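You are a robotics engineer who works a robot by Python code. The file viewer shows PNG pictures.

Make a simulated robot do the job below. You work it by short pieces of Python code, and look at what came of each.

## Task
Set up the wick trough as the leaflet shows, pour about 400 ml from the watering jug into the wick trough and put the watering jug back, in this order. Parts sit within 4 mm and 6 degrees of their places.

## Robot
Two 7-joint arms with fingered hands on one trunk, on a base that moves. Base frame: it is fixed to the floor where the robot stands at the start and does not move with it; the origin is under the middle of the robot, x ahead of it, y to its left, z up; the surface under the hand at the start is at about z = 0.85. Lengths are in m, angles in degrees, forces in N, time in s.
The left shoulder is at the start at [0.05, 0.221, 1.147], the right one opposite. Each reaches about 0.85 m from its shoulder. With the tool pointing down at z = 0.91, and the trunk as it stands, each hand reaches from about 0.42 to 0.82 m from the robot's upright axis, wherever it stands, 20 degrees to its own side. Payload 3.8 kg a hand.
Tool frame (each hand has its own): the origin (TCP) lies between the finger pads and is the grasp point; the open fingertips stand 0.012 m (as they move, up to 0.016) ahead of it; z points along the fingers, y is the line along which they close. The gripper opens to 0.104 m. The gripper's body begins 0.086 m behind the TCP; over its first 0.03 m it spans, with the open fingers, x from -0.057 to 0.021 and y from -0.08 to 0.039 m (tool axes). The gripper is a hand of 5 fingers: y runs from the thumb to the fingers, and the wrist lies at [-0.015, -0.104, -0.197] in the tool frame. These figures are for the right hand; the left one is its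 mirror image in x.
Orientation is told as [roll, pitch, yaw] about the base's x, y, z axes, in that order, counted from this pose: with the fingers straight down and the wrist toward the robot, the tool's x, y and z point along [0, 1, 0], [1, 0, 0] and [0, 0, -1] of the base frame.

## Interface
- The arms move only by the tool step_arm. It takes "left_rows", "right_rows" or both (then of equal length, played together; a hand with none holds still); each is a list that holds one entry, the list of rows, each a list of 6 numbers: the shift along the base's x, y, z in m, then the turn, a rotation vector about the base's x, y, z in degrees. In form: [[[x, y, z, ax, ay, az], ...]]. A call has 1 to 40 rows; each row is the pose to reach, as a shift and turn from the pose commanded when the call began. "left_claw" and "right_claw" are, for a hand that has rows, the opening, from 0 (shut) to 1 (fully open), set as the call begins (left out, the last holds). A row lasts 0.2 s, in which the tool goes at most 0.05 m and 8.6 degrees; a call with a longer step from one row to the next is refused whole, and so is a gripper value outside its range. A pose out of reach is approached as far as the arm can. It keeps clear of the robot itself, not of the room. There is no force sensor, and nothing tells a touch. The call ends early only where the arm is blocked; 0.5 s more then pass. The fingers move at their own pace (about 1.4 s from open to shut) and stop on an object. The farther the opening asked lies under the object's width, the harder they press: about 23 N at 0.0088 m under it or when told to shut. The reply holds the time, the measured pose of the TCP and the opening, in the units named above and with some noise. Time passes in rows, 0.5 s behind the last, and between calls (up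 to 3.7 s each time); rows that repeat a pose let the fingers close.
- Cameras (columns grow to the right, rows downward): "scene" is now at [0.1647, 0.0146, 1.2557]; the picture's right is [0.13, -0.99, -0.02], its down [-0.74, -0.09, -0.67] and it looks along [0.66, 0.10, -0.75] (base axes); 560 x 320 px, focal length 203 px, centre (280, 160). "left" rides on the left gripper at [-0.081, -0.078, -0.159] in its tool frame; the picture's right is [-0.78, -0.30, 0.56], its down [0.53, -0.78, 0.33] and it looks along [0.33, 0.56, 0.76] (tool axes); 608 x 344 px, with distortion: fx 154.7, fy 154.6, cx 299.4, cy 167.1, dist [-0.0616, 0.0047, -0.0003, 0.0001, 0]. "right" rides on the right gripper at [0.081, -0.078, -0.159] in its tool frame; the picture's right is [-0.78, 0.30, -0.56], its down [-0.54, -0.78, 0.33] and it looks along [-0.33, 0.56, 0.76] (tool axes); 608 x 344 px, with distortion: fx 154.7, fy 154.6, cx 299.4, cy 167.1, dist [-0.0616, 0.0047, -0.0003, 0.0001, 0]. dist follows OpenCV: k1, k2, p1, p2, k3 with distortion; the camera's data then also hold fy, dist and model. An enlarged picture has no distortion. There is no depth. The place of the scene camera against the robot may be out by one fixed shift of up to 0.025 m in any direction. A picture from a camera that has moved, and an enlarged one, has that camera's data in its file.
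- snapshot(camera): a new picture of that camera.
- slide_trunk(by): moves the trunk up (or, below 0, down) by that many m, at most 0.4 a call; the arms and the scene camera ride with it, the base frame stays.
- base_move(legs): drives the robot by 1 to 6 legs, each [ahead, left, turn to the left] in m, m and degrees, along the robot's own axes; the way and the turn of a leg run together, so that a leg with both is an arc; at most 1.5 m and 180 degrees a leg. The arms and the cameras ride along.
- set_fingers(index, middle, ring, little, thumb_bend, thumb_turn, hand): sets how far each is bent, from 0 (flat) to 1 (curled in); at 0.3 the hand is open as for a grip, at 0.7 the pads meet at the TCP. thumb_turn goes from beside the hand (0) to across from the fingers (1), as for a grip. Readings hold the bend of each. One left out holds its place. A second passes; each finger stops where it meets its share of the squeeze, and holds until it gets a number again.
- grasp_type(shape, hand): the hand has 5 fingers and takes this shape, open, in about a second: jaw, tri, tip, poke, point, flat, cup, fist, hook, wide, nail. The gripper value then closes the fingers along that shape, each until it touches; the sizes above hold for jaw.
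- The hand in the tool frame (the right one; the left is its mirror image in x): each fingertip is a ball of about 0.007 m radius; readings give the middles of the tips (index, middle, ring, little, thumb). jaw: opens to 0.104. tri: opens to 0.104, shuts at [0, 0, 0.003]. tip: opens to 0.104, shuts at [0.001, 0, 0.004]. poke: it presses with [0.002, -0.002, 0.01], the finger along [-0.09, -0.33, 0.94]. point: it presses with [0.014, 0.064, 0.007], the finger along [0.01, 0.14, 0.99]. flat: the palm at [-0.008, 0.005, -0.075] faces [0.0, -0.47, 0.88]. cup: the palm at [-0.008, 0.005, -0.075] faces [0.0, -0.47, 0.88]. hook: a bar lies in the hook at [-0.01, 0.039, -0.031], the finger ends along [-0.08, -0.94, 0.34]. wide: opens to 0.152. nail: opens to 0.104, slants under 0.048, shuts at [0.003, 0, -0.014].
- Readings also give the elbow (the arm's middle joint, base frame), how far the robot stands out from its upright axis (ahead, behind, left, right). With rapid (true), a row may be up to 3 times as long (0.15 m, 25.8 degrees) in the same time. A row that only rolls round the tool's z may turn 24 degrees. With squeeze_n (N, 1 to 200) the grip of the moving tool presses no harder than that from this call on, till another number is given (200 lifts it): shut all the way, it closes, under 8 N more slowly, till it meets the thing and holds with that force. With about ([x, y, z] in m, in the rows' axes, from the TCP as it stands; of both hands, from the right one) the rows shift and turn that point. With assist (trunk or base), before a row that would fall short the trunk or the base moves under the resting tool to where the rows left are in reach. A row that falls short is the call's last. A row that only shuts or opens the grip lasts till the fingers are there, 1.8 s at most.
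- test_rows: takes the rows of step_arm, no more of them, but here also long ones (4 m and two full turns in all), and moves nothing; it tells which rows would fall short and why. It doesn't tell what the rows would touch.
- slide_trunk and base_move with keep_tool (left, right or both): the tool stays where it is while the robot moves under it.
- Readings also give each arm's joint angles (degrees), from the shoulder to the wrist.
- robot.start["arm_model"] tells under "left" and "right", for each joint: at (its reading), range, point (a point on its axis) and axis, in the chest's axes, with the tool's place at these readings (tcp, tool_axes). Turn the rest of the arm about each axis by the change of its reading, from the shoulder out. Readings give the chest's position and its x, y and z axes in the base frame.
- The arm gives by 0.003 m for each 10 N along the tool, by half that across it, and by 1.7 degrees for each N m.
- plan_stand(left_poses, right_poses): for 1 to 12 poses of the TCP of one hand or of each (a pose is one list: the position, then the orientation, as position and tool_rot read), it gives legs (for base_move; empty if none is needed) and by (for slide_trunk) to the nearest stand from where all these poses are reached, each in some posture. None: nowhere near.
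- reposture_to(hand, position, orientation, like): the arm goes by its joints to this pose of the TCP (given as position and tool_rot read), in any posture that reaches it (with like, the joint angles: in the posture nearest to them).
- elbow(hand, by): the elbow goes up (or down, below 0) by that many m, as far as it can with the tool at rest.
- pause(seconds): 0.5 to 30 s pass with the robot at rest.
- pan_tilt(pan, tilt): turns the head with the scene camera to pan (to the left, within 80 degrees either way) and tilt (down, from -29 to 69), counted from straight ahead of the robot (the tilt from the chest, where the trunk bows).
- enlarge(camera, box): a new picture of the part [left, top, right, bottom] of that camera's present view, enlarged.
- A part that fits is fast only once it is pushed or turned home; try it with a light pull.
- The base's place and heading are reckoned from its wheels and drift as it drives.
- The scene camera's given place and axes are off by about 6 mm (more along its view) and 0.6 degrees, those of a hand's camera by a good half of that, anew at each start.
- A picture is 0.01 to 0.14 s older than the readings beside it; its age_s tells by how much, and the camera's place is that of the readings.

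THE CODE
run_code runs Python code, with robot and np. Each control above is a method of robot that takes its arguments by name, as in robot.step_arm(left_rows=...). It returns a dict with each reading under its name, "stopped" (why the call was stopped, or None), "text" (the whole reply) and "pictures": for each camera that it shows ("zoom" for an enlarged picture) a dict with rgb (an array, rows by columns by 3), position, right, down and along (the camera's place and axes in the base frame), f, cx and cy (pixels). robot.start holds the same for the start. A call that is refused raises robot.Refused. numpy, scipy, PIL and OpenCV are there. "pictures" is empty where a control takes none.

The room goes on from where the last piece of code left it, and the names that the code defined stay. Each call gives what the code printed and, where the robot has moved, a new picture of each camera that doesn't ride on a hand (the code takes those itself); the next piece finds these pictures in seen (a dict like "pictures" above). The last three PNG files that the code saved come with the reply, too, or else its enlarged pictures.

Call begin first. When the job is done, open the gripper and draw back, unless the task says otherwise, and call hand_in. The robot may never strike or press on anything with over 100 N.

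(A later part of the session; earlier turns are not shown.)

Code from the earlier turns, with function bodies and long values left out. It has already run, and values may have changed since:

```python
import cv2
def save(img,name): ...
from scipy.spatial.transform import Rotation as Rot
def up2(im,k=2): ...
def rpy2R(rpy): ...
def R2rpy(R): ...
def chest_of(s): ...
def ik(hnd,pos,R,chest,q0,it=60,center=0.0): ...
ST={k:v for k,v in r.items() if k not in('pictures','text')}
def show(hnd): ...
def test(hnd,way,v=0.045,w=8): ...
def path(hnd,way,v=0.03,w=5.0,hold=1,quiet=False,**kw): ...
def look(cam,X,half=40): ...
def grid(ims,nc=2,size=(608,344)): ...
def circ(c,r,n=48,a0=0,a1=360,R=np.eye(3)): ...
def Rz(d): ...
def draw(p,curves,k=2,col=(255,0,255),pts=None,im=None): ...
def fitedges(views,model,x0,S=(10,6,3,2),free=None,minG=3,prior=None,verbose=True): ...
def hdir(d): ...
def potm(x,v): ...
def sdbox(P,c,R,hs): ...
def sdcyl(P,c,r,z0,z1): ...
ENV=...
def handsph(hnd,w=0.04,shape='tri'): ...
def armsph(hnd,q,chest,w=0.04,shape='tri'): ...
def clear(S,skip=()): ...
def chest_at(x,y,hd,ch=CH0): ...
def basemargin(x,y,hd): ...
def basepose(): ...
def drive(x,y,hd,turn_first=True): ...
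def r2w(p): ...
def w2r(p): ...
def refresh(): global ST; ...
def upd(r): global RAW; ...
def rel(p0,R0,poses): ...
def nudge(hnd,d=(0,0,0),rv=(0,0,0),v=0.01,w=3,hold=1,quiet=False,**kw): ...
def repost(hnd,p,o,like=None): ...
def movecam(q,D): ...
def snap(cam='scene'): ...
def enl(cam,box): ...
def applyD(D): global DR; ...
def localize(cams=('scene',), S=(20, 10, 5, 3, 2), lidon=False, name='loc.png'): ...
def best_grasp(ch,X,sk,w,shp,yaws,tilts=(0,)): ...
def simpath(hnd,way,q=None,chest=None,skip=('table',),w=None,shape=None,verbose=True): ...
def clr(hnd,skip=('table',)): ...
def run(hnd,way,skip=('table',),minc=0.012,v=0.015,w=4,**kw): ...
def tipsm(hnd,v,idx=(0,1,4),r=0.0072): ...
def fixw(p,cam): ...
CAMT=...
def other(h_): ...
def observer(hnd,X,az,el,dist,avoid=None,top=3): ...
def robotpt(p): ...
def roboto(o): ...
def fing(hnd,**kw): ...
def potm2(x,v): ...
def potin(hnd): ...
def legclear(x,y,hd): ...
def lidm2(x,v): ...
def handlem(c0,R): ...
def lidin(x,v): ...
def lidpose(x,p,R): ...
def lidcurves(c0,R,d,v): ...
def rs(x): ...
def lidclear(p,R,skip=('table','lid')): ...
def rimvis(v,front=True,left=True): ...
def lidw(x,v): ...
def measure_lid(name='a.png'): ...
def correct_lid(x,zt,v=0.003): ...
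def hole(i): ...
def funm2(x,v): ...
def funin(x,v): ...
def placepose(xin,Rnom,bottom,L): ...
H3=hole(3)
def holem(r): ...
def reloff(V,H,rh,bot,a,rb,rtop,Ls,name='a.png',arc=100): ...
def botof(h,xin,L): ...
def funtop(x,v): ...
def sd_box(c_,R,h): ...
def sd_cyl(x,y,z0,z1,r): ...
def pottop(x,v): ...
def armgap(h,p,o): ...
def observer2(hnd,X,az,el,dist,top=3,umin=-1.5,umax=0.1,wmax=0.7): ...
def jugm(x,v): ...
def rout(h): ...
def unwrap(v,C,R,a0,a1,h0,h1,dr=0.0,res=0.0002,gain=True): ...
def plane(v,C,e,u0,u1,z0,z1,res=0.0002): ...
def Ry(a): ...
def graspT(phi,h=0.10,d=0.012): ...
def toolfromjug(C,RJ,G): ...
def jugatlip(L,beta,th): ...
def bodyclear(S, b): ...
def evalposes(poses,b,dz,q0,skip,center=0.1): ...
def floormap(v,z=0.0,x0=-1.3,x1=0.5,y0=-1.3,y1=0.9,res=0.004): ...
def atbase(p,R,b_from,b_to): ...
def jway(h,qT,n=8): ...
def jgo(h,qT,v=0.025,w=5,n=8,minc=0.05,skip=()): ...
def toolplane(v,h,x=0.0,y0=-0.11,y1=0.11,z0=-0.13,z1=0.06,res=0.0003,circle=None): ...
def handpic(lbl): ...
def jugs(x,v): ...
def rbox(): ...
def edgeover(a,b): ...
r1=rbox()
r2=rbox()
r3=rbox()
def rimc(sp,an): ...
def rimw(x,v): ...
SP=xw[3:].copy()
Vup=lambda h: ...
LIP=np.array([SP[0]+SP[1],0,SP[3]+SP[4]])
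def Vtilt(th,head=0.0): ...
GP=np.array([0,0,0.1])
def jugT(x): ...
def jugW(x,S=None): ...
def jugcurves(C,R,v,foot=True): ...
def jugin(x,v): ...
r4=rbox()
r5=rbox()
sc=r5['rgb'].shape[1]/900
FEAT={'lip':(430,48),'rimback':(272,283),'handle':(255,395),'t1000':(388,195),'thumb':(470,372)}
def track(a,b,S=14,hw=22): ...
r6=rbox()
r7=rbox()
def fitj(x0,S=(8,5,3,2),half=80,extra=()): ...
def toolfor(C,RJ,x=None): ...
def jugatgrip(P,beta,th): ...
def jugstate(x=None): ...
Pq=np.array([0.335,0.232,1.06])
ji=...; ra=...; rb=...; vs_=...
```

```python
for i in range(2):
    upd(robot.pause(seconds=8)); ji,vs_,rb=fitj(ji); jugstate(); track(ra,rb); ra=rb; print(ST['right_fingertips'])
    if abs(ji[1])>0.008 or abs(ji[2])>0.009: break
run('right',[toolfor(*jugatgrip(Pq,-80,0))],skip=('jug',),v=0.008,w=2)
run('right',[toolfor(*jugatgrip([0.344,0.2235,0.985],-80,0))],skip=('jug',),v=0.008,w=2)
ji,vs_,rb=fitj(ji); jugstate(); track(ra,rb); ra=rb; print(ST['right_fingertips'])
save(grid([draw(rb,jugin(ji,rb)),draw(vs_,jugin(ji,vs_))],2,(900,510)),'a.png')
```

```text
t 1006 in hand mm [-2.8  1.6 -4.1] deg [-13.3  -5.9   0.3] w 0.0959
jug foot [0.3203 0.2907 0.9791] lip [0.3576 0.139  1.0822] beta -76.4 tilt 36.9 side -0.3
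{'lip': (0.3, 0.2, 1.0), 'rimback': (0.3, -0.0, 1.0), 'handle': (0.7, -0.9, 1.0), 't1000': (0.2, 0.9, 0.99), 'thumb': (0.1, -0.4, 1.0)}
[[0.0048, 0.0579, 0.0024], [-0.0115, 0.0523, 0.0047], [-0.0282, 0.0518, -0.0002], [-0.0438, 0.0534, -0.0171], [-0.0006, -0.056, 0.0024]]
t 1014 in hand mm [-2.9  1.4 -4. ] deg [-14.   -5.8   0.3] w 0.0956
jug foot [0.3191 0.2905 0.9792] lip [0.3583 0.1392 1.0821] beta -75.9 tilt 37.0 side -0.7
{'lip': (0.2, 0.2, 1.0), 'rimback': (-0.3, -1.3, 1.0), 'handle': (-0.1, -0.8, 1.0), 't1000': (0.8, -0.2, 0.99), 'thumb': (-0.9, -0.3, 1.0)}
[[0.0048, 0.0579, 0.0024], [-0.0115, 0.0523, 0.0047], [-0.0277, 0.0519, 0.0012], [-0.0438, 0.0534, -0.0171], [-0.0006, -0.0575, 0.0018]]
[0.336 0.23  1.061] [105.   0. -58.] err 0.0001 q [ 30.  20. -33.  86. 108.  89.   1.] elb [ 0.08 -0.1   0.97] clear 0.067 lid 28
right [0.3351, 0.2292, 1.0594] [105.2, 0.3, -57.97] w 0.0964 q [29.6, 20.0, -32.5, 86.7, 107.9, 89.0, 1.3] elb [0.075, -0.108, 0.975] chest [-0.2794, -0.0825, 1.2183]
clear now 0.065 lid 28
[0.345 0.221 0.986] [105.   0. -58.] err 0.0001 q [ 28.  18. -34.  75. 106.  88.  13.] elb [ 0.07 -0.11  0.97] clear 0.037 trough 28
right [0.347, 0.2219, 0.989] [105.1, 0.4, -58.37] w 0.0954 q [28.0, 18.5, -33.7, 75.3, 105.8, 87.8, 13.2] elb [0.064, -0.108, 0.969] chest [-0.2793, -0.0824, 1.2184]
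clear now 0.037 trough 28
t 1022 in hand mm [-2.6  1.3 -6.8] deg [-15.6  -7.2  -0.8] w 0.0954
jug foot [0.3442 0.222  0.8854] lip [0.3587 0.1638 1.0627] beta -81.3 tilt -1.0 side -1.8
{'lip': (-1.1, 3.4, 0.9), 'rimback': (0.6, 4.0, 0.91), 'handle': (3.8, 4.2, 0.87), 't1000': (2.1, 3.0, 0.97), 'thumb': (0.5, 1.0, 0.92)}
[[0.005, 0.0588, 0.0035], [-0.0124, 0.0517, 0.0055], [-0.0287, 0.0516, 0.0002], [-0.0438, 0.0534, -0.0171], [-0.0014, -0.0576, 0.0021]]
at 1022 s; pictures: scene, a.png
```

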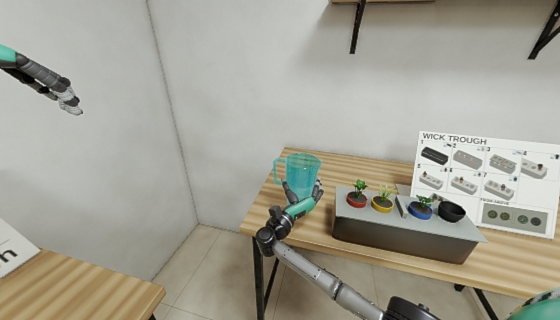

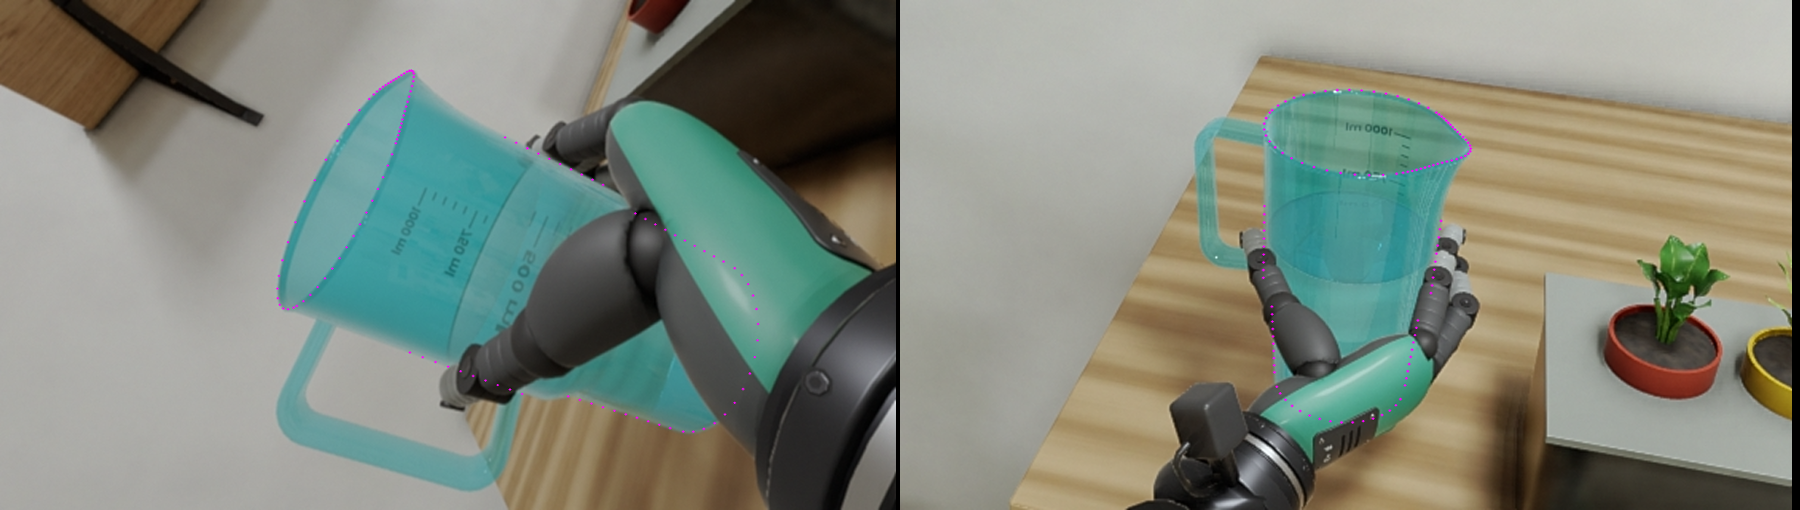

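```python
for i in range(3):
    upd(robot.pause(seconds=10)); ji,vs_,rb=fitj(ji); jugstate(); track(ra,rb); ra=rb; print(ST['right_fingertips'])
    if abs(ji[1])>0.008 or abs(ji[2])>0.012: break
save(grid([draw(rb,jugin(ji,rb)),draw(vs_,jugin(ji,vs_))],2,(900,510)),'a.png')
```

```text
t 1032 in hand mm [-3.   1.3 -6.9] deg [-15.7  -7.2  -0.8] w 0.0954
jug foot [0.3437 0.222  0.8852] lip [0.3584 0.1639 1.0624] beta -81.3 tilt -1.0 side -1.9
{'lip': (-0.1, 0.2, 1.0), 'rimback': (-0.1, 0.2, 1.0), 'handle': (0.0, 0.3, 1.0), 't1000': (0.0, 0.1, 1.0), 'thumb': (-0.0, 0.2, 1.0)}
[[0.0054, 0.0583, 0.0029], [-0.0124, 0.0517, 0.0055], [-0.0287, 0.0516, 0.0002], [-0.0438, 0.0534, -0.0171], [-0.0014, -0.0576, 0.0021]]
t 1042 in hand mm [-2.9  1.4 -7.1] deg [-15.6  -6.9  -0.9] w 0.0955
jug foot [0.3438 0.2225 0.8851] lip [0.3585 0.1635 1.062 ] beta -81.3 tilt -0.7 side -1.8
{'lip': (0.7, -0.3, 0.99), 'rimback': (0.2, -0.8, 1.0), 'handle': (-0.3, -1.4, 1.0), 't1000': (0.2, 0.3, 1.0), 'thumb': (-0.3, -0.3, 1.0)}
[[0.0054, 0.0583, 0.0029], [-0.0124, 0.0517, 0.0055], [-0.0287, 0.0516, 0.0002], [-0.0438, 0.0534, -0.0171], [-0.0014, -0.0576, 0.0021]]
t 1052 in hand mm [-2.8  1.4 -7.6] deg [-16.6  -7.7  -1. ] w 0.0959
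jug foot [0.3424 0.2208 0.8847] lip [0.3596 0.1647 1.0624] beta -81.5 tilt -1.6 side -2.8
{'lip': (-1.1, 1.8, 0.99), 'rimback': (0.9, 1.5, 1.0), 'handle': (3.0, 1.2, 1.0), 't1000': (1.0, 2.0, 1.0), 'thumb': (0.9, 0.2, 1.0)}
[[0.0054, 0.0583, 0.0029], [-0.0116, 0.0528, 0.0053], [-0.0287, 0.0516, 0.0002], [-0.0438, 0.0534, -0.0171], [-0.0014, -0.0576, 0.0021]]
at 1052 s; pictures: scene, a.png
```

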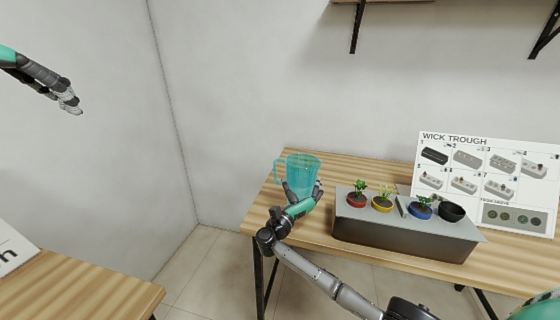

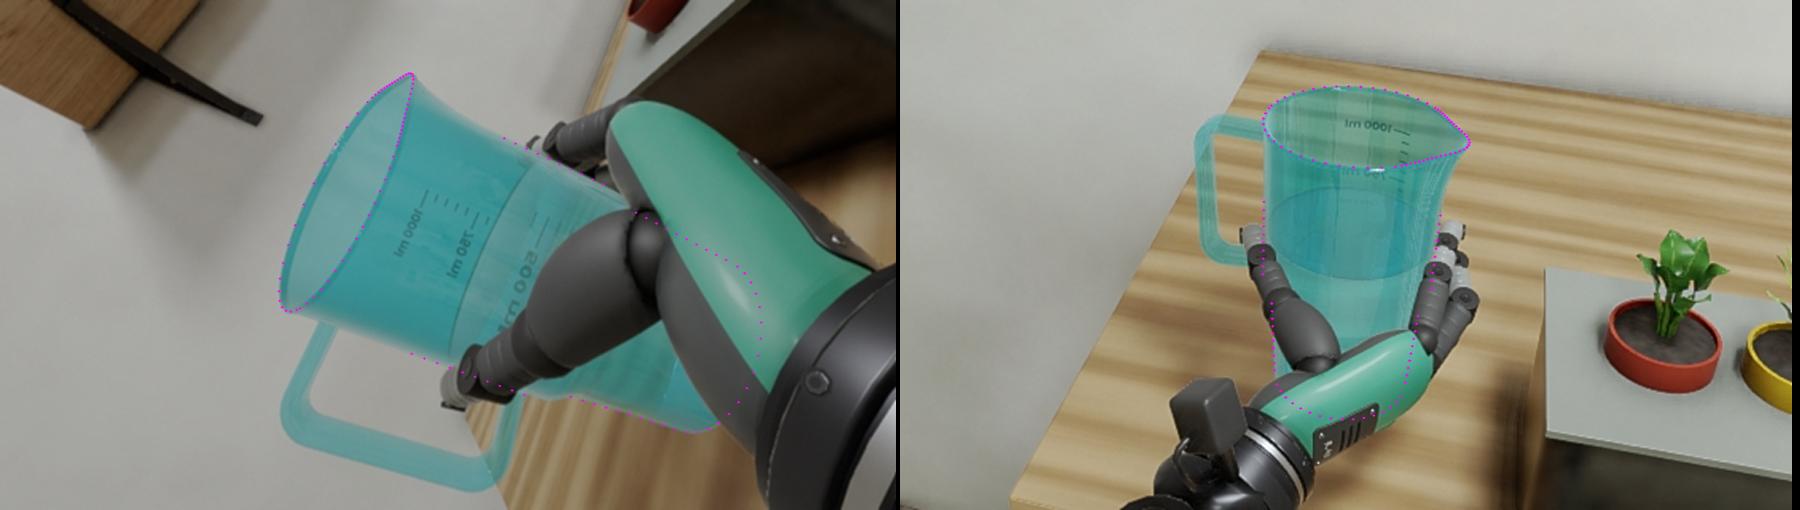

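```python
hh=np.r_[np.linspace(0,0.06,5),np.linspace(0.066,0.176,24)]; aa=np.arange(-180,180,7.5); A_,H_=np.meshgrid(aa,hh)
r_=rout(H_)+SP[1]*np.exp(-(A_/SP[2])**2)*np.clip((H_-0.125)/0.052,0,1)**2+0.001*(H_>0.174)
JP=np.c_[(r_*np.cos(np.radians(A_))).ravel(),(r_*np.sin(np.radians(A_))).ravel(),H_.ravel()]
JP=np.vstack([JP,[[-0.093,y,h] for y in(-0.01,0.01) for h in(0.07,0.1,0.13,0.167)]])
ENV.pop('jug',None)
FM=np.array([H3[0],H3[1],0.9888])
def pourclear(L,beta,th,x=None):
    C,RJ=jugatlip(L,beta,th); p,R=toolfor(C,RJ,x); S=handsph('right',0.098,'jaw'); S=np.c_[p+S[:,:3]@R.T,S[:,3]]
    return clear(np.c_[JP@RJ.T+C,np.zeros(len(JP))]),clear(S)
for beta in(17,30,45):
  print('beta',beta)
  for th in(35,42,46,50,55,60,66,70):
    for dz in np.arange(0.01,0.12,0.002):
        a,b=pourclear(FM-hdir(beta)*0.010+[0,0,dz],beta,th)
        if a[0]>0.009 and b[0]>0.010: break
    print('  ',th,'lip above rim %.3f'%dz,'jug %.3f %s'%a[:2],'hand %.3f %s %d'%b)
res=[]
for beta in(17,):
    poses=[toolfor(*jugatlip(FM-hdir(beta)*dd+[0,0,zz],beta,th)) for th,dd,zz in[(0,0.10,0.13),(25,0.05,0.09),(46,0.012,0.05),(58,0.012,0.035),(70,0.012,0.025)]]
    for x in(-0.24,-0.18,-0.12,-0.06):
      for y in(-0.22,-0.3,-0.38,-0.46):
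        for hd in(5,20,35):
            b=(x,y,hd); dz=0.07
            if basemargin(*b)<0.05 or legclear(*b).min()<0.06: continue
            r=evalposes(poses,b,dz,[30,25,-25,100,105,-40,20],())
            if r: res.append((beta,b)+r)
res.sort(key=lambda a:-min(a[2]/400,a[3],a[4]+0.02))
for a in res[:14]: print(a[0],a[1],'mg %.0f cl %.3f body %.3f'%a[2:5],a[5][0],a[5][-1],a[6][0],a[6][-1])
```

```text
beta 17
   35 lip above rim 0.100 jug 0.045 lid hand 0.012 lid 28
   42 lip above rim 0.082 jug 0.046 blue hand 0.010 lid 28
   46 lip above rim 0.064 jug 0.037 blue hand 0.010 lid 24
   50 lip above rim 0.054 jug 0.032 blue hand 0.011 lid 20
   55 lip above rim 0.046 jug 0.027 blue hand 0.011 lid 20
   60 lip above rim 0.036 jug 0.020 blue hand 0.010 lid 20
   66 lip above rim 0.028 jug 0.015 blue hand 0.010 lid 16
   70 lip above rim 0.024 jug 0.012 blue hand 0.012 lid 16
beta 30
   35 lip above rim 0.100 jug 0.042 lid hand 0.012 lid 28
   42 lip above rim 0.086 jug 0.050 lid hand 0.011 lid 28
   46 lip above rim 0.072 jug 0.044 lid hand 0.010 lid 28
   50 lip above rim 0.056 jug 0.039 lid hand 0.010 lid 24
   55 lip above rim 0.048 jug 0.034 blue hand 0.011 lid 20
   60 lip above rim 0.038 jug 0.028 blue hand 0.010 lid 20
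   66 lip above rim 0.030 jug 0.023 blue hand 0.012 lid 16
   70 lip above rim 0.024 jug 0.020 blue hand 0.011 lid 16
beta 45
   35 lip above rim 0.100 jug 0.032 lid hand 0.012 lid 28
   42 lip above rim 0.090 jug 0.043 lid hand 0.011 lid 28
   46 lip above rim 0.082 jug 0.048 lid hand 0.010 lid 28
   50 lip above rim 0.072 jug 0.047 lid hand 0.010 lid 28
   55 lip above rim 0.052 jug 0.038 lid hand 0.010 lid 28
   60 lip above rim 0.042 jug 0.037 funnel hand 0.011 lid 20
   66 lip above rim 0.032 jug 0.030 funnel hand 0.011 lid 20
   70 lip above rim 0.026 jug 0.026 funnel hand 0.011 lid 20
17 (-0.24, -0.38, 35) mg 42 cl 0.125 body 0.116 [ 14.  19.  11.  91. 118. -65.  17.] [ 17.  28.   7.  98.  96. -61. 106.] [ 0.03 -0.58  0.94] [ 0.06 -0.61  0.96]
17 (-0.24, -0.3, 35) mg 41 cl 0.126 body 0.127 [  8.  22.  21.  93. 123. -73.  18.] [  8.  31.  19. 100. 103. -69. 102.] [ 0.02 -0.53  0.94] [ 0.04 -0.56  0.97]
17 (-0.24, -0.3, 20) mg 41 cl 0.127 body 0.111 [ 25.  18.   1.  81. 119. -73.  16.] [ 29.  26.  -5.  88. 100. -68. 101.] [ 0.02 -0.54  0.95] [ 0.04 -0.57  0.98]
17 (-0.18, -0.3, 20) mg 41 cl 0.125 body 0.112 [ 13.  18.   1.  96. 119. -69.  18.] [ 18.  29.  -4. 103. 100. -64. 105.] [ 0.03 -0.56  0.94] [ 0.06 -0.59  0.96]
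17 (-0.12, -0.22, 5) mg 38 cl 0.125 body 0.112 [ 14.  19.  -7.  98. 122. -75.  19.] [ 20.  29. -13. 106. 105. -69. 102.] [ 0.01 -0.52  0.94] [ 0.04 -0.56  0.96]
17 (-0.18, -0.46, 35) mg 38 cl 0.123 body 0.101 [ 12.  15.  -1.  99. 114. -52.  16.] [ 18.  28.  -7. 106.  87. -48. 116.] [ 0.07 -0.64  0.93] [ 0.12 -0.68  0.96]
17 (-0.24, -0.46, 35) mg 38 cl 0.125 body 0.102 [ 23.  15.   2.  85. 115. -58.  15.] [ 27.  25.  -5.  92.  90. -54. 109.] [ 0.05 -0.62  0.94] [ 0.09 -0.65  0.97]
17 (-0.18, -0.22, 20) mg 38 cl 0.126 body 0.127 [  9.  22.  11.  96. 124. -77.  19.] [ 11.  32.   8. 104. 107. -72. 101.] [ 0.01 -0.51  0.94] [ 0.04 -0.55  0.97]
17 (-0.12, -0.3, 5) mg 37 cl 0.125 body 0.092 [ 18.  14. -17.  97. 117. -66.  18.] [ 26.  24. -24. 104.  98. -60. 107.] [ 0.03 -0.57  0.93] [ 0.07 -0.61  0.96]
17 (-0.18, -0.38, 20) mg 37 cl 0.125 body 0.094 [ 19.  14.  -9.  92. 115. -61.  17.] [ 26.  24. -16. 100.  93. -56. 109.] [ 0.04 -0.6   0.94] [ 0.08 -0.64  0.96]
17 (-0.18, -0.22, 5) mg 36 cl 0.126 body 0.106 [ 26.  17.  -9.  83. 121. -79.  18.] [ 32.  26. -16.  91. 105. -72.  99.] [ 0.01 -0.5   0.95] [ 0.03 -0.54  0.98]
17 (-0.24, -0.38, 20) mg 35 cl 0.127 body 0.095 [ 31.  12.  -7.  77. 116. -66.  14.] [ 36.  21. -15.  84.  95. -61. 103.] [ 0.03 -0.58  0.96] [ 0.06 -0.61  0.98]
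17 (-0.18, -0.3, 5) mg 34 cl 0.126 body 0.087 [ 29.  11. -16.  82. 118. -71.  16.] [ 36.  20. -24.  89. 100. -64. 102.] [ 0.02 -0.55  0.95] [ 0.05 -0.59  0.98]
17 (-0.24, -0.22, 20) mg 34 cl 0.127 body 0.128 [ 21.  23.   8.  81. 123. -81.  17.] [ 24.  32.   3.  88. 107. -76.  97.] [ 0.01 -0.49  0.96] [ 0.03 -0.52  0.98]
at 1052 s; pictures: none, as the robot has not moved
```

```python
def Rx(a): return Rot.from_euler('x',a,degrees=True).as_matrix()
def carry(P,beta,th=-2.0,side=-5.0):
    RJ=Rz(beta)@Ry(th)@Rx(side); return toolfor(np.array(P)-RJ@GP,RJ)
CW=[([0.338,0.224,1.08],-80),([0.25,0.22,1.09],-68),([0.22,0.27,1.09],-40),([0.18,0.30,1.09],-15),([0.14,0.30,1.08],10),([0.10,0.29,1.07],30),([0.065,0.27,1.06],50)]
way=[carry(*w) for w in CW]
simpath('right',way,w=0.098,shape='jaw',skip=())
print(test('right',way)['text'])
```

```text
[0.338 0.222 1.084] [103.   1. -57.] err 0.0001 q [ 29.  22. -30.  93. 111.  88.  -5.] elb [ 0.08 -0.12  0.97] clear 0.036 lid 28
[0.251 0.218 1.094] [103.   1. -45.] err 0.0000 q [ 19.  25. -35. 112. 111.  87.  -9.] elb [ 0.07 -0.16  0.96] clear 0.070 red 28
[0.222 0.268 1.094] [103.   1. -17.] err 0.0001 q [ 17.  37. -35. 118. 124.  63.  -2.] elb [ 0.1  -0.2   0.98] clear 0.100 lid 28
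[0.182 0.299 1.094] [103.   1.   8.] err 0.0001 q [ 18.  47. -34. 118. 130.  38.   9.] elb [ 0.13 -0.23  1.02] clear 0.139 lid 2
[0.142 0.3   1.084] [103.   1.  33.] err 0.0001 q [ 10.  41. -19. 112. 108.  -1.  31.] elb [ 0.1  -0.24  0.99] clear 0.098 lid 0
[0.102 0.291 1.074] [103.   1.  53.] err 0.0001 q [ 10.  29. -10. 105. 118. -33.  19.] elb [ 0.07 -0.21  0.96] clear 0.065 lid 0
[0.067 0.272 1.064] [103.   1.  73.] err 0.0002 q [ 17.  29. -12.  95. 126. -55.  15.] elb [ 0.09 -0.18  0.97] clear 0.043 lid 0
every row is in reach
right fingertips at the last pose, as now bent (base frame): [[0.07, 0.326, 1.068], [0.063, 0.323, 1.052], [0.063, 0.321, 1.035], [0.076, 0.318, 1.017], [0.037, 0.215, 1.064]]
at 1052 s; pictures: scene
```

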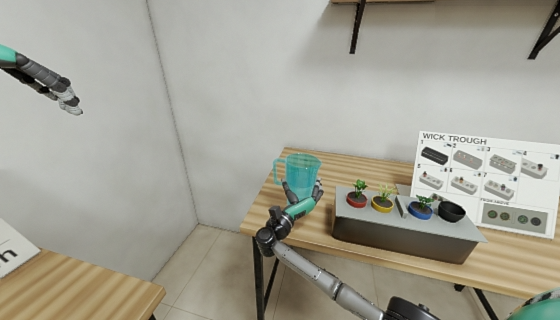

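```python
CW=[([0.338,0.224,1.08],-80),([0.25,0.22,1.09],-68),([0.21,0.27,1.09],-40),([0.165,0.30,1.09],-15),([0.125,0.305,1.09],10),([0.085,0.30,1.09],30),([0.05,0.28,1.09],50)]
way=[carry(*w) for w in CW]
ok=path('right',way[:1],v=0.008,w=1.5)
ok=ok and path('right',way[1:4],v=0.012,w=3)
rb=rbox(); track(ra,rb); ra=rb
ok=ok and path('right',way[4:],v=0.012,w=2.5)
upd(robot.pan_tilt(pan=-5,tilt=30))
ji,vs_,rb=fitj(ji,half=110); jugstate(); track(ra,rb); ra=rb; print(ST['right_fingertips'])
save(grid([draw(rb,jugin(ji,rb)),draw(vs_,jugin(ji,vs_))],2,(900,510)),'a.png')
```

```text
right [0.3368, 0.221, 1.0826] [102.8, 0.7, -57.07] w 0.0959 q [28.8, 22.3, -30.8, 93.7, 111.8, 88.6, -5.1] elb [0.079, -0.116, 0.974] chest [-0.2789, -0.0803, 1.2162]
right [0.166, 0.3, 1.0956] [103.0, 1.1, 7.73] w 0.0959 q [18.2, 46.5, -36.1, 119.9, 130.4, 41.0, 7.5] elb [0.132, -0.227, 1.013] chest [-0.2792, -0.0802, 1.2163]
{'lip': (0.2, 2.0, 0.77), 'rimback': (1.4, -1.0, 0.97), 'handle': (3.4, -1.9, 0.96), 't1000': (-3.3, 14.0, 0.94), 'thumb': (-0.8, -2.2, 0.95)}
right [0.0527, 0.2815, 1.0943] [103.0, 0.8, 73.13] w 0.0971 q [19.2, 31.5, -15.4, 99.8, 125.8, -50.2, 19.3] elb [0.097, -0.182, 0.98] chest [-0.2794, -0.0803, 1.2162]
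t 1068 in hand mm [-3.6  5.8 -8.9] deg [-19.9  -9.6  -2.9] w 0.0973
jug foot [0.0619 0.2776 0.991 ] lip [0.0768 0.3326 1.1692] beta 47.9 tilt -3.9 side -8.2
{'lip': (-2.0, 5.8, 0.82), 'rimback': (6.7, -14.0, 0.36), 'handle': (-14.0, 11.1, 0.48), 't1000': (-2.2, 14.0, 0.75), 'thumb': (2.6, -1.0, 0.92)}
[[0.0053, 0.0576, 0.0031], [-0.0119, 0.0543, 0.005], [-0.0278, 0.053, 0.0015], [-0.0431, 0.0571, -0.019], [-0.0004, -0.0574, 0.0019]]
at 1068 s; pictures: scene, a.png
```

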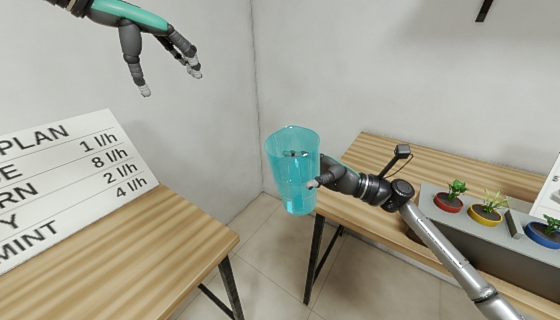

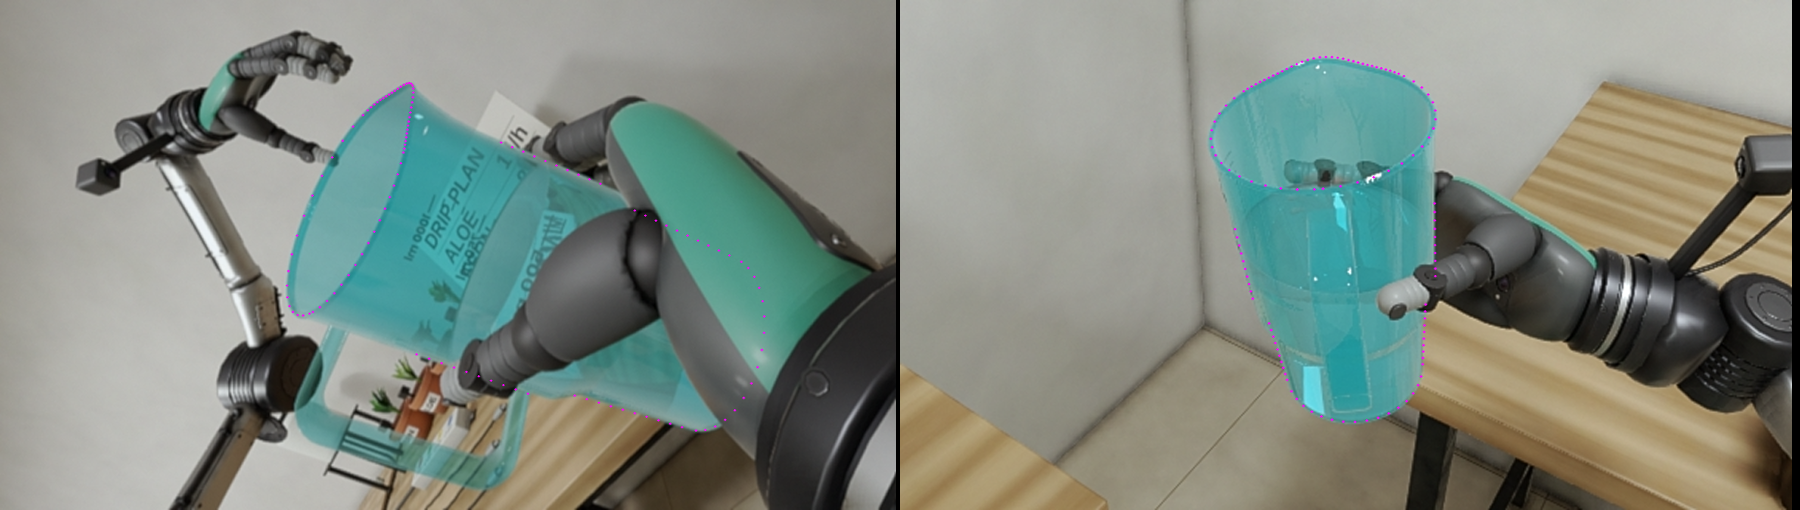

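```python
sc=ra['rgb'].shape[1]/900
FEAT={'lip':(408,92),'rimback':(297,308),'foot':(700,425),'thumb':(470,372)}
upd(robot.pause(seconds=5)); rb=rbox(); t_=track(ra,rb); ra=rb; print(ST['right_fingertips'])
if max(abs(t_['lip'][0]),abs(t_['lip'][1]))<2.5:
    drive(-0.18,-0.34,22)
    show('right'); show('left')
    localize(lidon=True)
    ji,vs_,rb=fitj(ji,half=110); jugstate(); track(ra,rb); ra=rb; print(ST['right_fingertips'])
    save(grid([draw(rb,jugin(ji,rb)),draw(vs_,jugin(ji,vs_))],2,(900,510)),'a.png')
```

```text
{'lip': (0.0, -0.3, 1.0), 'rimback': (-0.1, -0.0, 1.0), 'foot': (-0.3, 0.5, 1.0), 'thumb': (-0.6, -0.3, 0.99)}
[[0.0053, 0.0576, 0.0031], [-0.0119, 0.0543, 0.005], [-0.0278, 0.053, 0.0015], [-0.0431, 0.0571, -0.019], [-0.0004, -0.0574, 0.0019]]
base [-0.1731, -0.3388, 22.43] margin 0.374
right [0.2924, -0.2202, 1.0936] [102.9, 0.7, 40.23] w 0.0954 q [19.1, 31.4, -15.4, 99.8, 125.7, -50.1, 19.2] elb [0.076, -0.635, 0.978] chest [-0.1815, -0.3451, 1.216]
left [0.2759, 0.0254, 1.2592] [0.0, -10.0, -29.57] w 0.0844 q [90.0, 41.7, -43.5, 82.1, 90.9, -86.9, -12.9] elb [-0.082, 0.127, 1.218] chest [-0.1815, -0.3451, 1.216]
leaf n 72 D [ 0.0027  0.0006 -0.2274] med 0.06
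DR [ 0.0086  0.003  -1.1925] base [-0.1717, -0.3375, 22.21] margin 0.372
t 1078 in hand mm [-1.6  4.1 -8.4] deg [-20.4  -9.1  -3.7] w 0.0954
jug foot [ 0.3016 -0.2313  0.9902] lip [ 0.3453 -0.1921  1.1679] beta 14.0 tilt -3.6 side -8.8
{'lip': (0.3, 0.1, 0.98), 'rimback': (0.1, -0.3, 0.98), 'foot': (-2.8, -1.9, 0.84), 'thumb': (0.0, -1.5, 0.81)}
[[0.0052, 0.0572, 0.0036], [-0.0119, 0.0543, 0.005], [-0.0278, 0.053, 0.0015], [-0.0431, 0.0571, -0.019], [-0.0005, -0.0553, 0.0028]]
at 1078 s; pictures: scene, a.png
```

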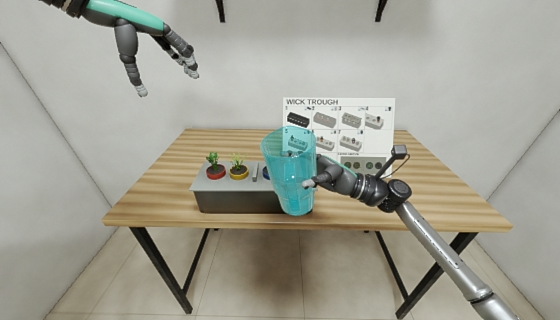

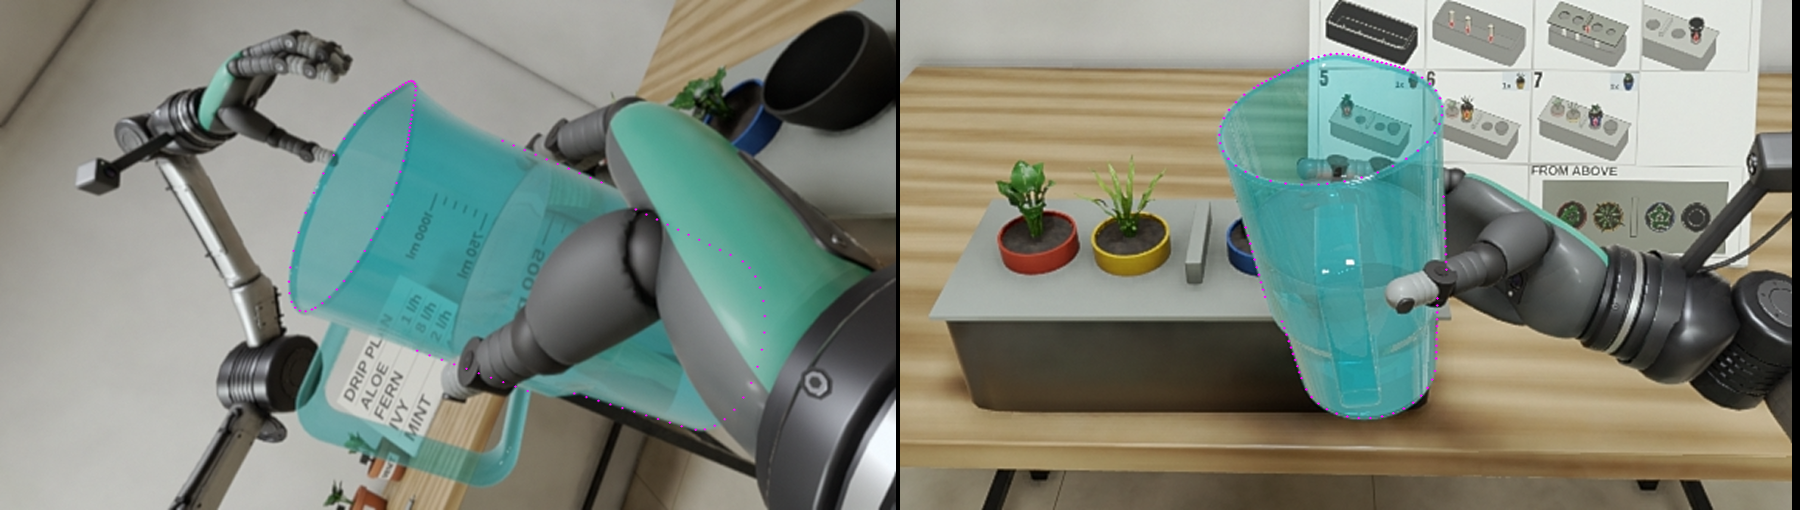

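```python
ch=chest_of(ST); av=[]
q=np.array(ST['right_joint angles'])
PP=[(0,0.10,0.17),(20,0.06,0.14),(35,0.035,0.10),(46,0.018,0.066),(55,0.017,0.046),(62,0.016,0.035),(68,0.016,0.028)]
for th,dd,zz in PP:
    C,RJ=jugatlip(FM-hdir(17)*dd+[0,0,zz],17,th); p,R=toolfor(C,RJ); q,e=ik('right',p,R,ch,q,60)
    a,b=pourclear(FM-hdir(17)*dd+[0,0,zz],17,th); S=armsph('right',q,ch,0.098,'jaw')
    print(th,p.round(3),R2rpy(R).round(0),q.round(0),'e %.4f'%e,'jug %.3f %s'%a[:2],'hand %.3f %s %d'%b,'arm %.3f'%clear(S[-15:])[0])
    av+=[S,np.c_[(JP@RJ.T+C)[::5],np.zeros(len(JP[::5]))]]
av=np.vstack(av)
for az,el,d in[(105,25,0.30),(110,22,0.34),(95,25,0.30),(85,25,0.30)]:
    print(az,el,d); observer('left',FM+[0,0,0.03],az,el,d,avoid=av)
```

```text
0 [ 0.297 -0.244  1.087] [112.   0.  43.] [ 16.  27. -12.  95. 134. -57.  15.] e 0.0001 jug 0.056 lid hand 0.062 lid 6 arm 0.140
20 [ 0.315 -0.239  1.082] [121.  18.  44.] [ 16.  33. -16.  98. 133. -47.  35.] e 0.0002 jug 0.068 lid hand 0.043 lid 28 arm 0.151
35 [ 0.33  -0.234  1.065] [129.  31.  48.] [ 17.  38. -21.  99. 133. -42.  50.] e 0.0001 jug 0.062 lid hand 0.027 lid 28 arm 0.152
46 [ 0.344 -0.23   1.049] [137.  40.  52.] [ 19.  41. -25.  98. 133. -39.  61.] e 0.0000 jug 0.042 blue hand 0.019 lid 24 arm 0.148
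55 [ 0.345 -0.23   1.043] [144.  48.  57.] [ 21.  45. -28. 100. 133. -36.  72.] e 0.0000 jug 0.030 blue hand 0.016 lid 16 arm 0.158
62 [ 0.347 -0.229  1.044] [152.  53.  63.] [ 23.  48. -32. 101. 133. -34.  81.] e 0.0000 jug 0.022 blue hand 0.014 lid 16 arm 0.167
68 [ 0.35  -0.228  1.046] [160.  57.  69.] [ 26.  51. -35. 103. 132. -33.  89.] e 0.0000 jug 0.017 blue hand 0.016 lid 16 arm 0.176
105 25 0.3
110 22 0.34
95 25 0.3
85 25 0.3
at 1078 s; pictures: none, as the robot has not moved
```

```python
def observer3(hnd,X,az,el,dist,ch,avoid,top=2):
    X=np.array(X); C=X+dist*(hdir(az)*np.cos(np.radians(el))+[0,0,np.sin(np.radians(el))]); q0=np.array(ST[hnd+'_joint angles']); sg=-1; out=[]
    for yaw in range(0,106,15):
      for pit in(0,-15,-30,-45,-60):
        for rol in(0,20,40,60):
            o=[sg*rol*-1 if False else rol,pit,sg*yaw]; R=rpy2R(o); v=CAMT[hnd][1]@R.T@(X-C)
            if v[2]<=0: continue
            u=sg*v[0]/v[2]; w_=v[1]/v[2]
            if not(-1.3<u<-0.25 and abs(w_)<0.6): continue
            p=C-R@CAMT[hnd][0]; q,e=ik(hnd,p,R,ch,q0,30)
            if e>1e-3 or q[3]<20: continue
            S=armsph(hnd,q,ch,0.084,'jaw'); cl=clear(S); d=(np.linalg.norm(S[:,None,:3]-avoid[None,:,:3],axis=2)-S[:,None,3]-avoid[None,:,3]).min()
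            out.append((min(cl[0],d,0.06)-np.abs(q-q0).sum()*4e-5,p.round(3),o,round(float(cl[0]),3),round(float(d),3),round(float(u),2),round(float(w_),2),q.round(0)))
    out.sort(key=lambda a:-a[0])
    for a in out[:top]: print('   obs',a[1:])
for b in(None,(-0.11,-0.28,15)):
    if b is None: c2=ch
    else:
        c2=chest_at(*b); c2=(c2[0]+[-0.02,-0.006,0.07],c2[1])
        print(evalposes([toolfor(*jugatlip(FM-hdir(17)*dd+[0,0,zz],17,th)) for th,dd,zz in PP],b,0.07,ST['right_joint angles'],(),center=0))
    for az,el,d in[(110,25,0.32),(120,25,0.32),(135,22,0.33)]:
        print(b,az,el,d); observer3('left',FM+[0,0,0.03],az,el,d,c2,av)
```

```text
None 110 25 0.32
None 120 25 0.32
   obs (array([0.488, 0.01 , 1.107]), [40, -15, -75], 0.079, 0.14, -0.38, -0.59, array([  85.,   11.,  -41.,   28.,   97.,  -65., -105.]))
   obs (array([ 0.457, -0.064,  1.145]), [60, 0, -105], 0.099, 0.069, -0.29, -0.29, array([  79.,   15.,  -40.,   48.,  102.,  -73., -129.]))
None 135 22 0.33
   obs (array([ 0.426, -0.006,  1.154]), [60, -15, -75], 0.097, 0.118, -0.47, -0.54, array([ 66.,  35., -42.,  83.,  90., -42., -87.]))
   obs (array([ 0.412, -0.055,  1.154]), [60, -15, -90], 0.091, 0.076, -0.46, -0.24, array([  64.,   30.,  -37.,   79.,  102.,  -55., -102.]))
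(np.float64(27.037908625779565), np.float64(0.13934008836802875), np.float64(0.14854296708493067), [array([  8.,  31., -10., 110., 135., -58.,  16.]), array([  7.,  38., -13., 113., 135., -48.,  35.]), array([  8.,  43., -17., 113., 135., -43.,  49.]), array([ 11.,  47., -21., 112., 135., -40.,  59.]), array([ 12.,  51., -24., 114., 135., -37.,  69.]), array([ 14.,  55., -27., 116., 135., -34.,  78.]), array([ 17.,  58., -30., 117., 135., -33.,  86.])], [array([ 0.06, -0.61,  0.96]), array([ 0.07, -0.64,  0.98]), array([ 0.07, -0.66,  0.99]), array([ 0.09, -0.67,  1.  ]), array([ 0.09, -0.68,  1.02]), array([ 0.1 , -0.69,  1.04]), array([ 0.11, -0.7 ,  1.05])])
(-0.11, -0.28, 15) 110 25 0.32
   obs (array([0.504, 0.009, 1.057]), [20, -15, -75], 0.07, 0.145, -0.28, -0.54, array([ 80.,  24., -44.,  51.,  97., -74., -81.]))
   obs (array([ 0.515, -0.015,  1.107]), [40, -15, -90], 0.093, 0.135, -0.34, -0.48, array([ 77.,  26., -39.,  59., 100., -70., -96.]))
(-0.11, -0.28, 15) 120 25 0.32
   obs (array([0.488, 0.01 , 1.107]), [40, -15, -75], 0.079, 0.14, -0.38, -0.59, array([ 70.,  38., -41.,  82.,  91., -57., -74.]))
   obs (array([ 0.469, -0.036,  1.107]), [40, -15, -90], 0.063, 0.093, -0.29, -0.3, array([ 70.,  33., -39.,  78., 100., -66., -87.]))
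(-0.11, -0.28, 15) 135 22 0.33
   obs (array([ 0.426, -0.006,  1.154]), [60, -15, -75], 0.097, 0.118, -0.47, -0.54, array([ 60.,  56., -41., 112.,  76., -35., -59.]))
   obs (array([ 0.412, -0.055,  1.154]), [60, -15, -90], 0.091, 0.076, -0.46, -0.24, array([ 57.,  49., -35., 109.,  95., -43., -82.]))
at 1078 s; pictures: none, as the robot has not moved
```

```python
observer3('left',FM+[0,0,0.03],120,30,0.32,ch,av,4)
Cc=FM+[0,0,0.03]+0.32*(hdir(120)*np.cos(np.radians(29))+[0,0,np.sin(np.radians(29))])
oL=[40,-15,-88]; pL=Cc-rpy2R(oL)@CAMT['left'][0]; print(pL)
way=[([0.38,0.03,1.23],[20,-15,-55]),(pL,oL)]
simpath('left',way,skip=()); print(test('left',way)['text'][:200],armgap('left',pL,oL))
```

```text
obs (array([ 0.49 , -0.032,  1.169]), [60, 0, -90], 0.121, 0.119, -0.36, -0.6, array([  83.,   15.,  -43.,   48.,   95.,  -62., -117.]))
   obs (array([0.497, 0.033, 1.122]), [0, -45, -30], 0.064, 0.198, -1.24, -0.12, array([ 78.,  14., -31.,  32., 105., -52., -70.]))
   obs (array([ 0.494, -0.001,  1.132]), [40, -15, -75], 0.101, 0.148, -0.49, -0.56, array([  89.,    8.,  -41.,   24.,   97.,  -65., -104.]))
   obs (array([ 0.463, -0.075,  1.169]), [60, 0, -105], 0.12, 0.081, -0.39, -0.32, array([  83.,   13.,  -41.,   45.,  102.,  -74., -127.]))
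[ 0.4774 -0.0389  1.1268]
[0.38 0.03 1.23] [ 20. -15. -55.] err 0.0001 q [ 89.  29. -44.  61.  91. -77. -54.] elb [-0.03  0.09  1.21] clear 0.171 red 11
[ 0.477 -0.039  1.127] [ 40. -15. -88.] err 0.0029 q [  93.    3.  -39.   13.  101.  -76. -117.] elb [ 0.05 -0.02  1.23] clear 0.080 yel 11
left hand would fall short: row 10 (row 10: the arm is stretched; short by 0.007 m and 1.0 degrees; the last pose is in reach with the trunk moved by -0.05 m; with assist the robot looks for a place f 0.1425013836121077
at 1078 s; pictures: scene
```

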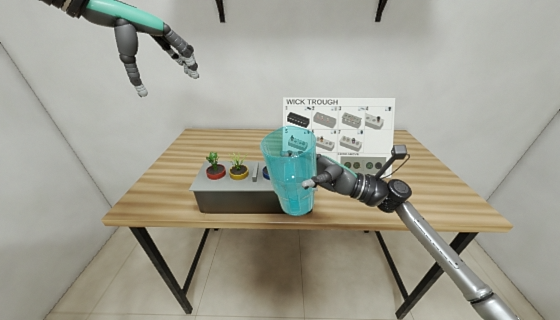

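```python
oL=[58,0,-100]; pL=np.array([0.465,-0.05,1.163])
way=[([0.38,0.04,1.23],[25,-10,-60]),(pL,oL)]
C,RJ=jugW(ji); ENV['jugnow']=sd_cyl(C[0]-0.005,C[1]+0.015,C[2],C[2]+0.185,0.075)
run('left',way,skip=(),v=0.018,w=5,minc=0.04)
ENV.pop('jugnow')
C,RJ=jugW(ji); vl=look('left',C+RJ[:,2]*0.09,110)
ji,vs_,rb=fitj(ji,half=110,extra=[vl]); jugstate(); track(ra,rb); ra=rb
sl=snap('left'); C,RJ=jugW(ji)
save(grid([sl['rgb'],draw(vl,jugin(ji,vl))],2,(900,510)),'a.png')
save(up2(unwrap(vl,C,RJ,30,130,0.0,0.18),1.2),'b.png')
```

```text
[0.38 0.04 1.23] [ 25. -10. -60.] err 0.0002 q [ 91.  29. -45.  60.  90. -80. -61.] elb [-0.03  0.09  1.22] clear 0.153 jugnow 14
[ 0.465 -0.05   1.163] [  58.    0. -100.] err 0.0001 q [  82.   15.  -40.   47.   99.  -72. -123.] elb [0.02 0.03 1.18] clear 0.084 jugnow 16
left [0.3801, 0.0388, 1.2296] [24.8, -9.9, -59.99] w 0.0844 q [90.8, 28.0, -44.2, 59.3, 89.2, -79.9, -61.3] elb [-0.022, 0.09, 1.221] chest [-0.1801, -0.344, 1.216]
left [0.4649, -0.0497, 1.1636] [58.3, -0.3, -100.09] w 0.0844 q [81.5, 13.9, -38.1, 46.5, 97.0, -72.6, -123.5] elb [0.013, 0.034, 1.173] chest [-0.1802, -0.344, 1.216]
clear now 0.084 jugnow 16
t 1083 in hand mm [-1.4  3.6 -8.6] deg [-20.3  -8.8  -2.1] w 0.0954
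jug foot [ 0.3017 -0.2314  0.99  ] lip [ 0.3451 -0.1911  1.1675] beta 15.7 tilt -3.3 side -8.7
{'lip': (14.0, 9.7, 0.67), 'rimback': (14.0, -2.9, 0.28), 'foot': (-0.0, -0.1, 1.0), 'thumb': (-0.1, 0.2, 1.0)}
at 1083 s; pictures: scene, a.png, b.png
```

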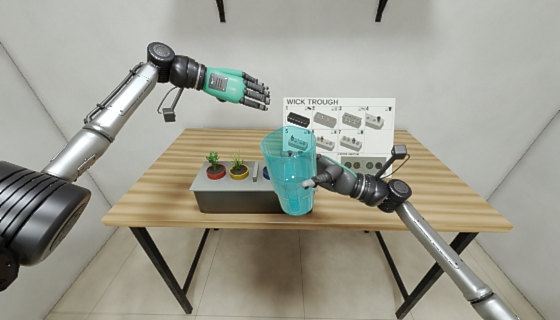

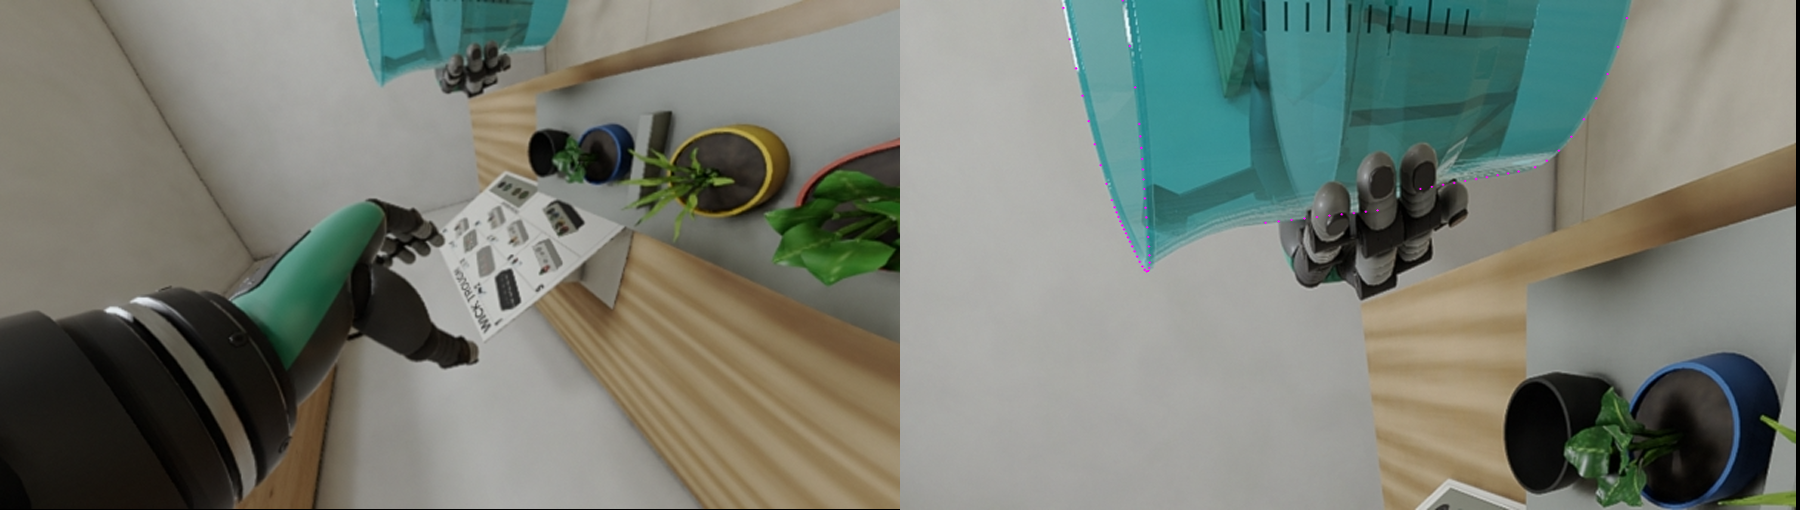

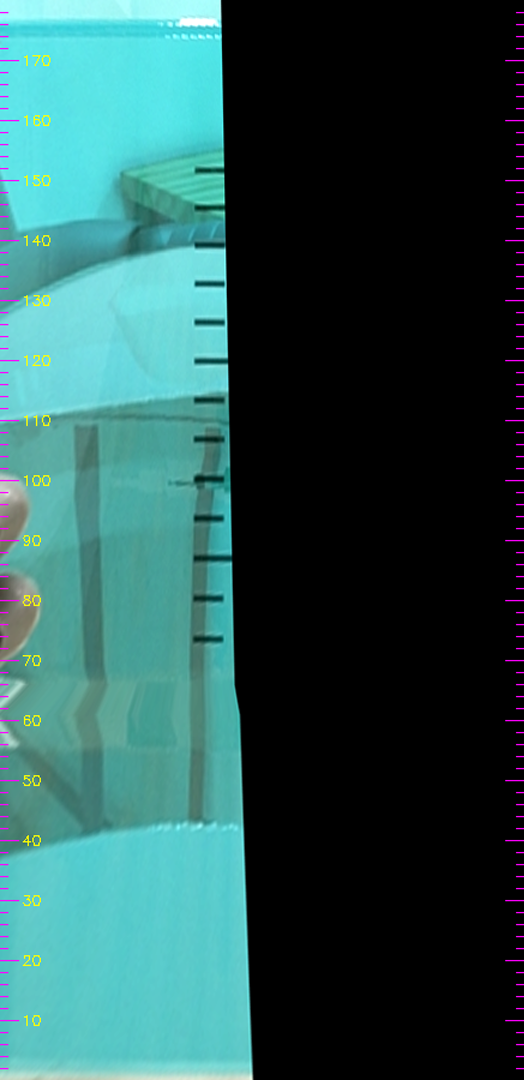

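```python
EN=hdir(17); ET=hdir(107)
def vpose(s,x=None):
    dd,lat,zz,beta,th,side=s; RJ=Rz(beta)@Rx(side)@Ry(th); L=FM-EN*dd+ET*lat+[0,0,zz]; return toolfor(L-RJ@LIP,RJ,x)
def vnow(x=None,quiet=False):
    C,R=jugW(ji if x is None else x); L=C+R@LIP-FM; b,s_,t=Rot.from_matrix(R).as_euler('ZXY',degrees=True); s=np.array([-L@EN,L@ET,L[2],b,t,s_])
    if not quiet: print('lip back %.1f left %.1f up %.1f mm | beta %.1f tilt %.1f side %.1f'%(s[0]*1e3,s[1]*1e3,s[2]*1e3,*s[3:]))
    return s
def vclear(s):
    p,R=vpose(s); c_,Rj=jugT(ji); C=p+R@c_; RJ=R@Rj; S=handsph('right',0.098,'jaw'); S=np.c_[p+S[:,:3]@R.T,S[:,3]]
    return min(clear(np.c_[JP@RJ.T+C,np.zeros(len(JP))])[0],clear(S)[0])
def vmove(s0,targets,ns,hold=1,ease=True,minc=0.006):
    ss=[]; a=np.array(s0,float)
    for t,n in zip(targets,ns):
        t=np.array(t,float); ss+=[a+(t-a)*(i+1)/n for i in range(n)]; a=t
    if ease and len(ss)>5:
        A=np.vstack([s0,ss]); n=len(ss)+2; sp=np.ones(n); sp[0]=sp[-1]=0.35; sp[1]=sp[-2]=0.7; u=np.cumsum(sp)/sp.sum()*len(ss)
        ss=[np.array([np.interp(x,np.arange(len(A)),A[:,k]) for k in range(6)]) for x in u]
    cl=min(vclear(s) for s in ss[::2]+[ss[-1]])
    if cl<minc: print('NOT RUN clear',cl); return np.array(s0)
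    ps=[vpose(s) for s in ss]; ps+=[ps[-1]]*hold; p0,R0=vpose(s0)
    while ps:
        chk,ps=ps[:40],ps[40:]
        r=upd(robot.step_arm(right_rows=[rel(p0,R0,chk)])); p0,R0=chk[-1]
        if r.get('stopped'): break
    return a
VS=vnow()
tg=[[0.065,0,0.145,17,18,-6],[0.035,0,0.105,17,35,-2]]
print(test('right',[vpose(t) for t in tg+[[0.018,0,0.066,17,46,0],[0.016,0,0.04,17,60,0],[0.016,0,0.03,17,70,0]]])['text'][:150])
VS=vmove(VS,tg,[14,14],hold=3); show('right')
C,RJ=jugW(ji); vl=look('left',C+RJ[:,2]*0.11,110)
ji,vs_,rb=fitj(ji,half=90,extra=[vl]); vnow(); print(ST['right_fingertips'])
fm=lambda v:[circ(FM,0.028,40)]
save(grid([draw(v,jugin(ji,v)+fm(v)) for v in(vl,vs_,rb)],2,(900,510)),'a.png')
```

```text
lip back 99.5 left 33.1 up 178.7 mm | beta 15.7 tilt -3.3 side -8.7
every row is in reach
right fingertips at the last pose, as now bent (base frame): [[0.362, -0.195, 1.005], [0.345, -0.194, 1.006], [0.329, -0.197, 1.
right [0.33, -0.2374, 1.0693] [126.1, 32.5, 44.51] w 0.0954 q [16.8, 39.8, -19.9, 101.2, 129.2, -40.2, 53.9] elb [0.077, -0.668, 0.995] chest [-0.1802, -0.3441, 1.216]
t 1090 in hand mm [-1.4  6.1 -8.1] deg [-21.8  -9.6  -2.5] w 0.0954
lip back 35.7 left 1.1 up 106.3 mm | beta 17.4 tilt 34.1 side -3.3
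[[0.0052, 0.0572, 0.0036], [-0.0119, 0.0543, 0.005], [-0.0283, 0.053, -0.0002], [-0.0431, 0.0571, -0.019], [0.0, -0.055, 0.0031]]
at 1090 s; pictures: scene, a.png
```

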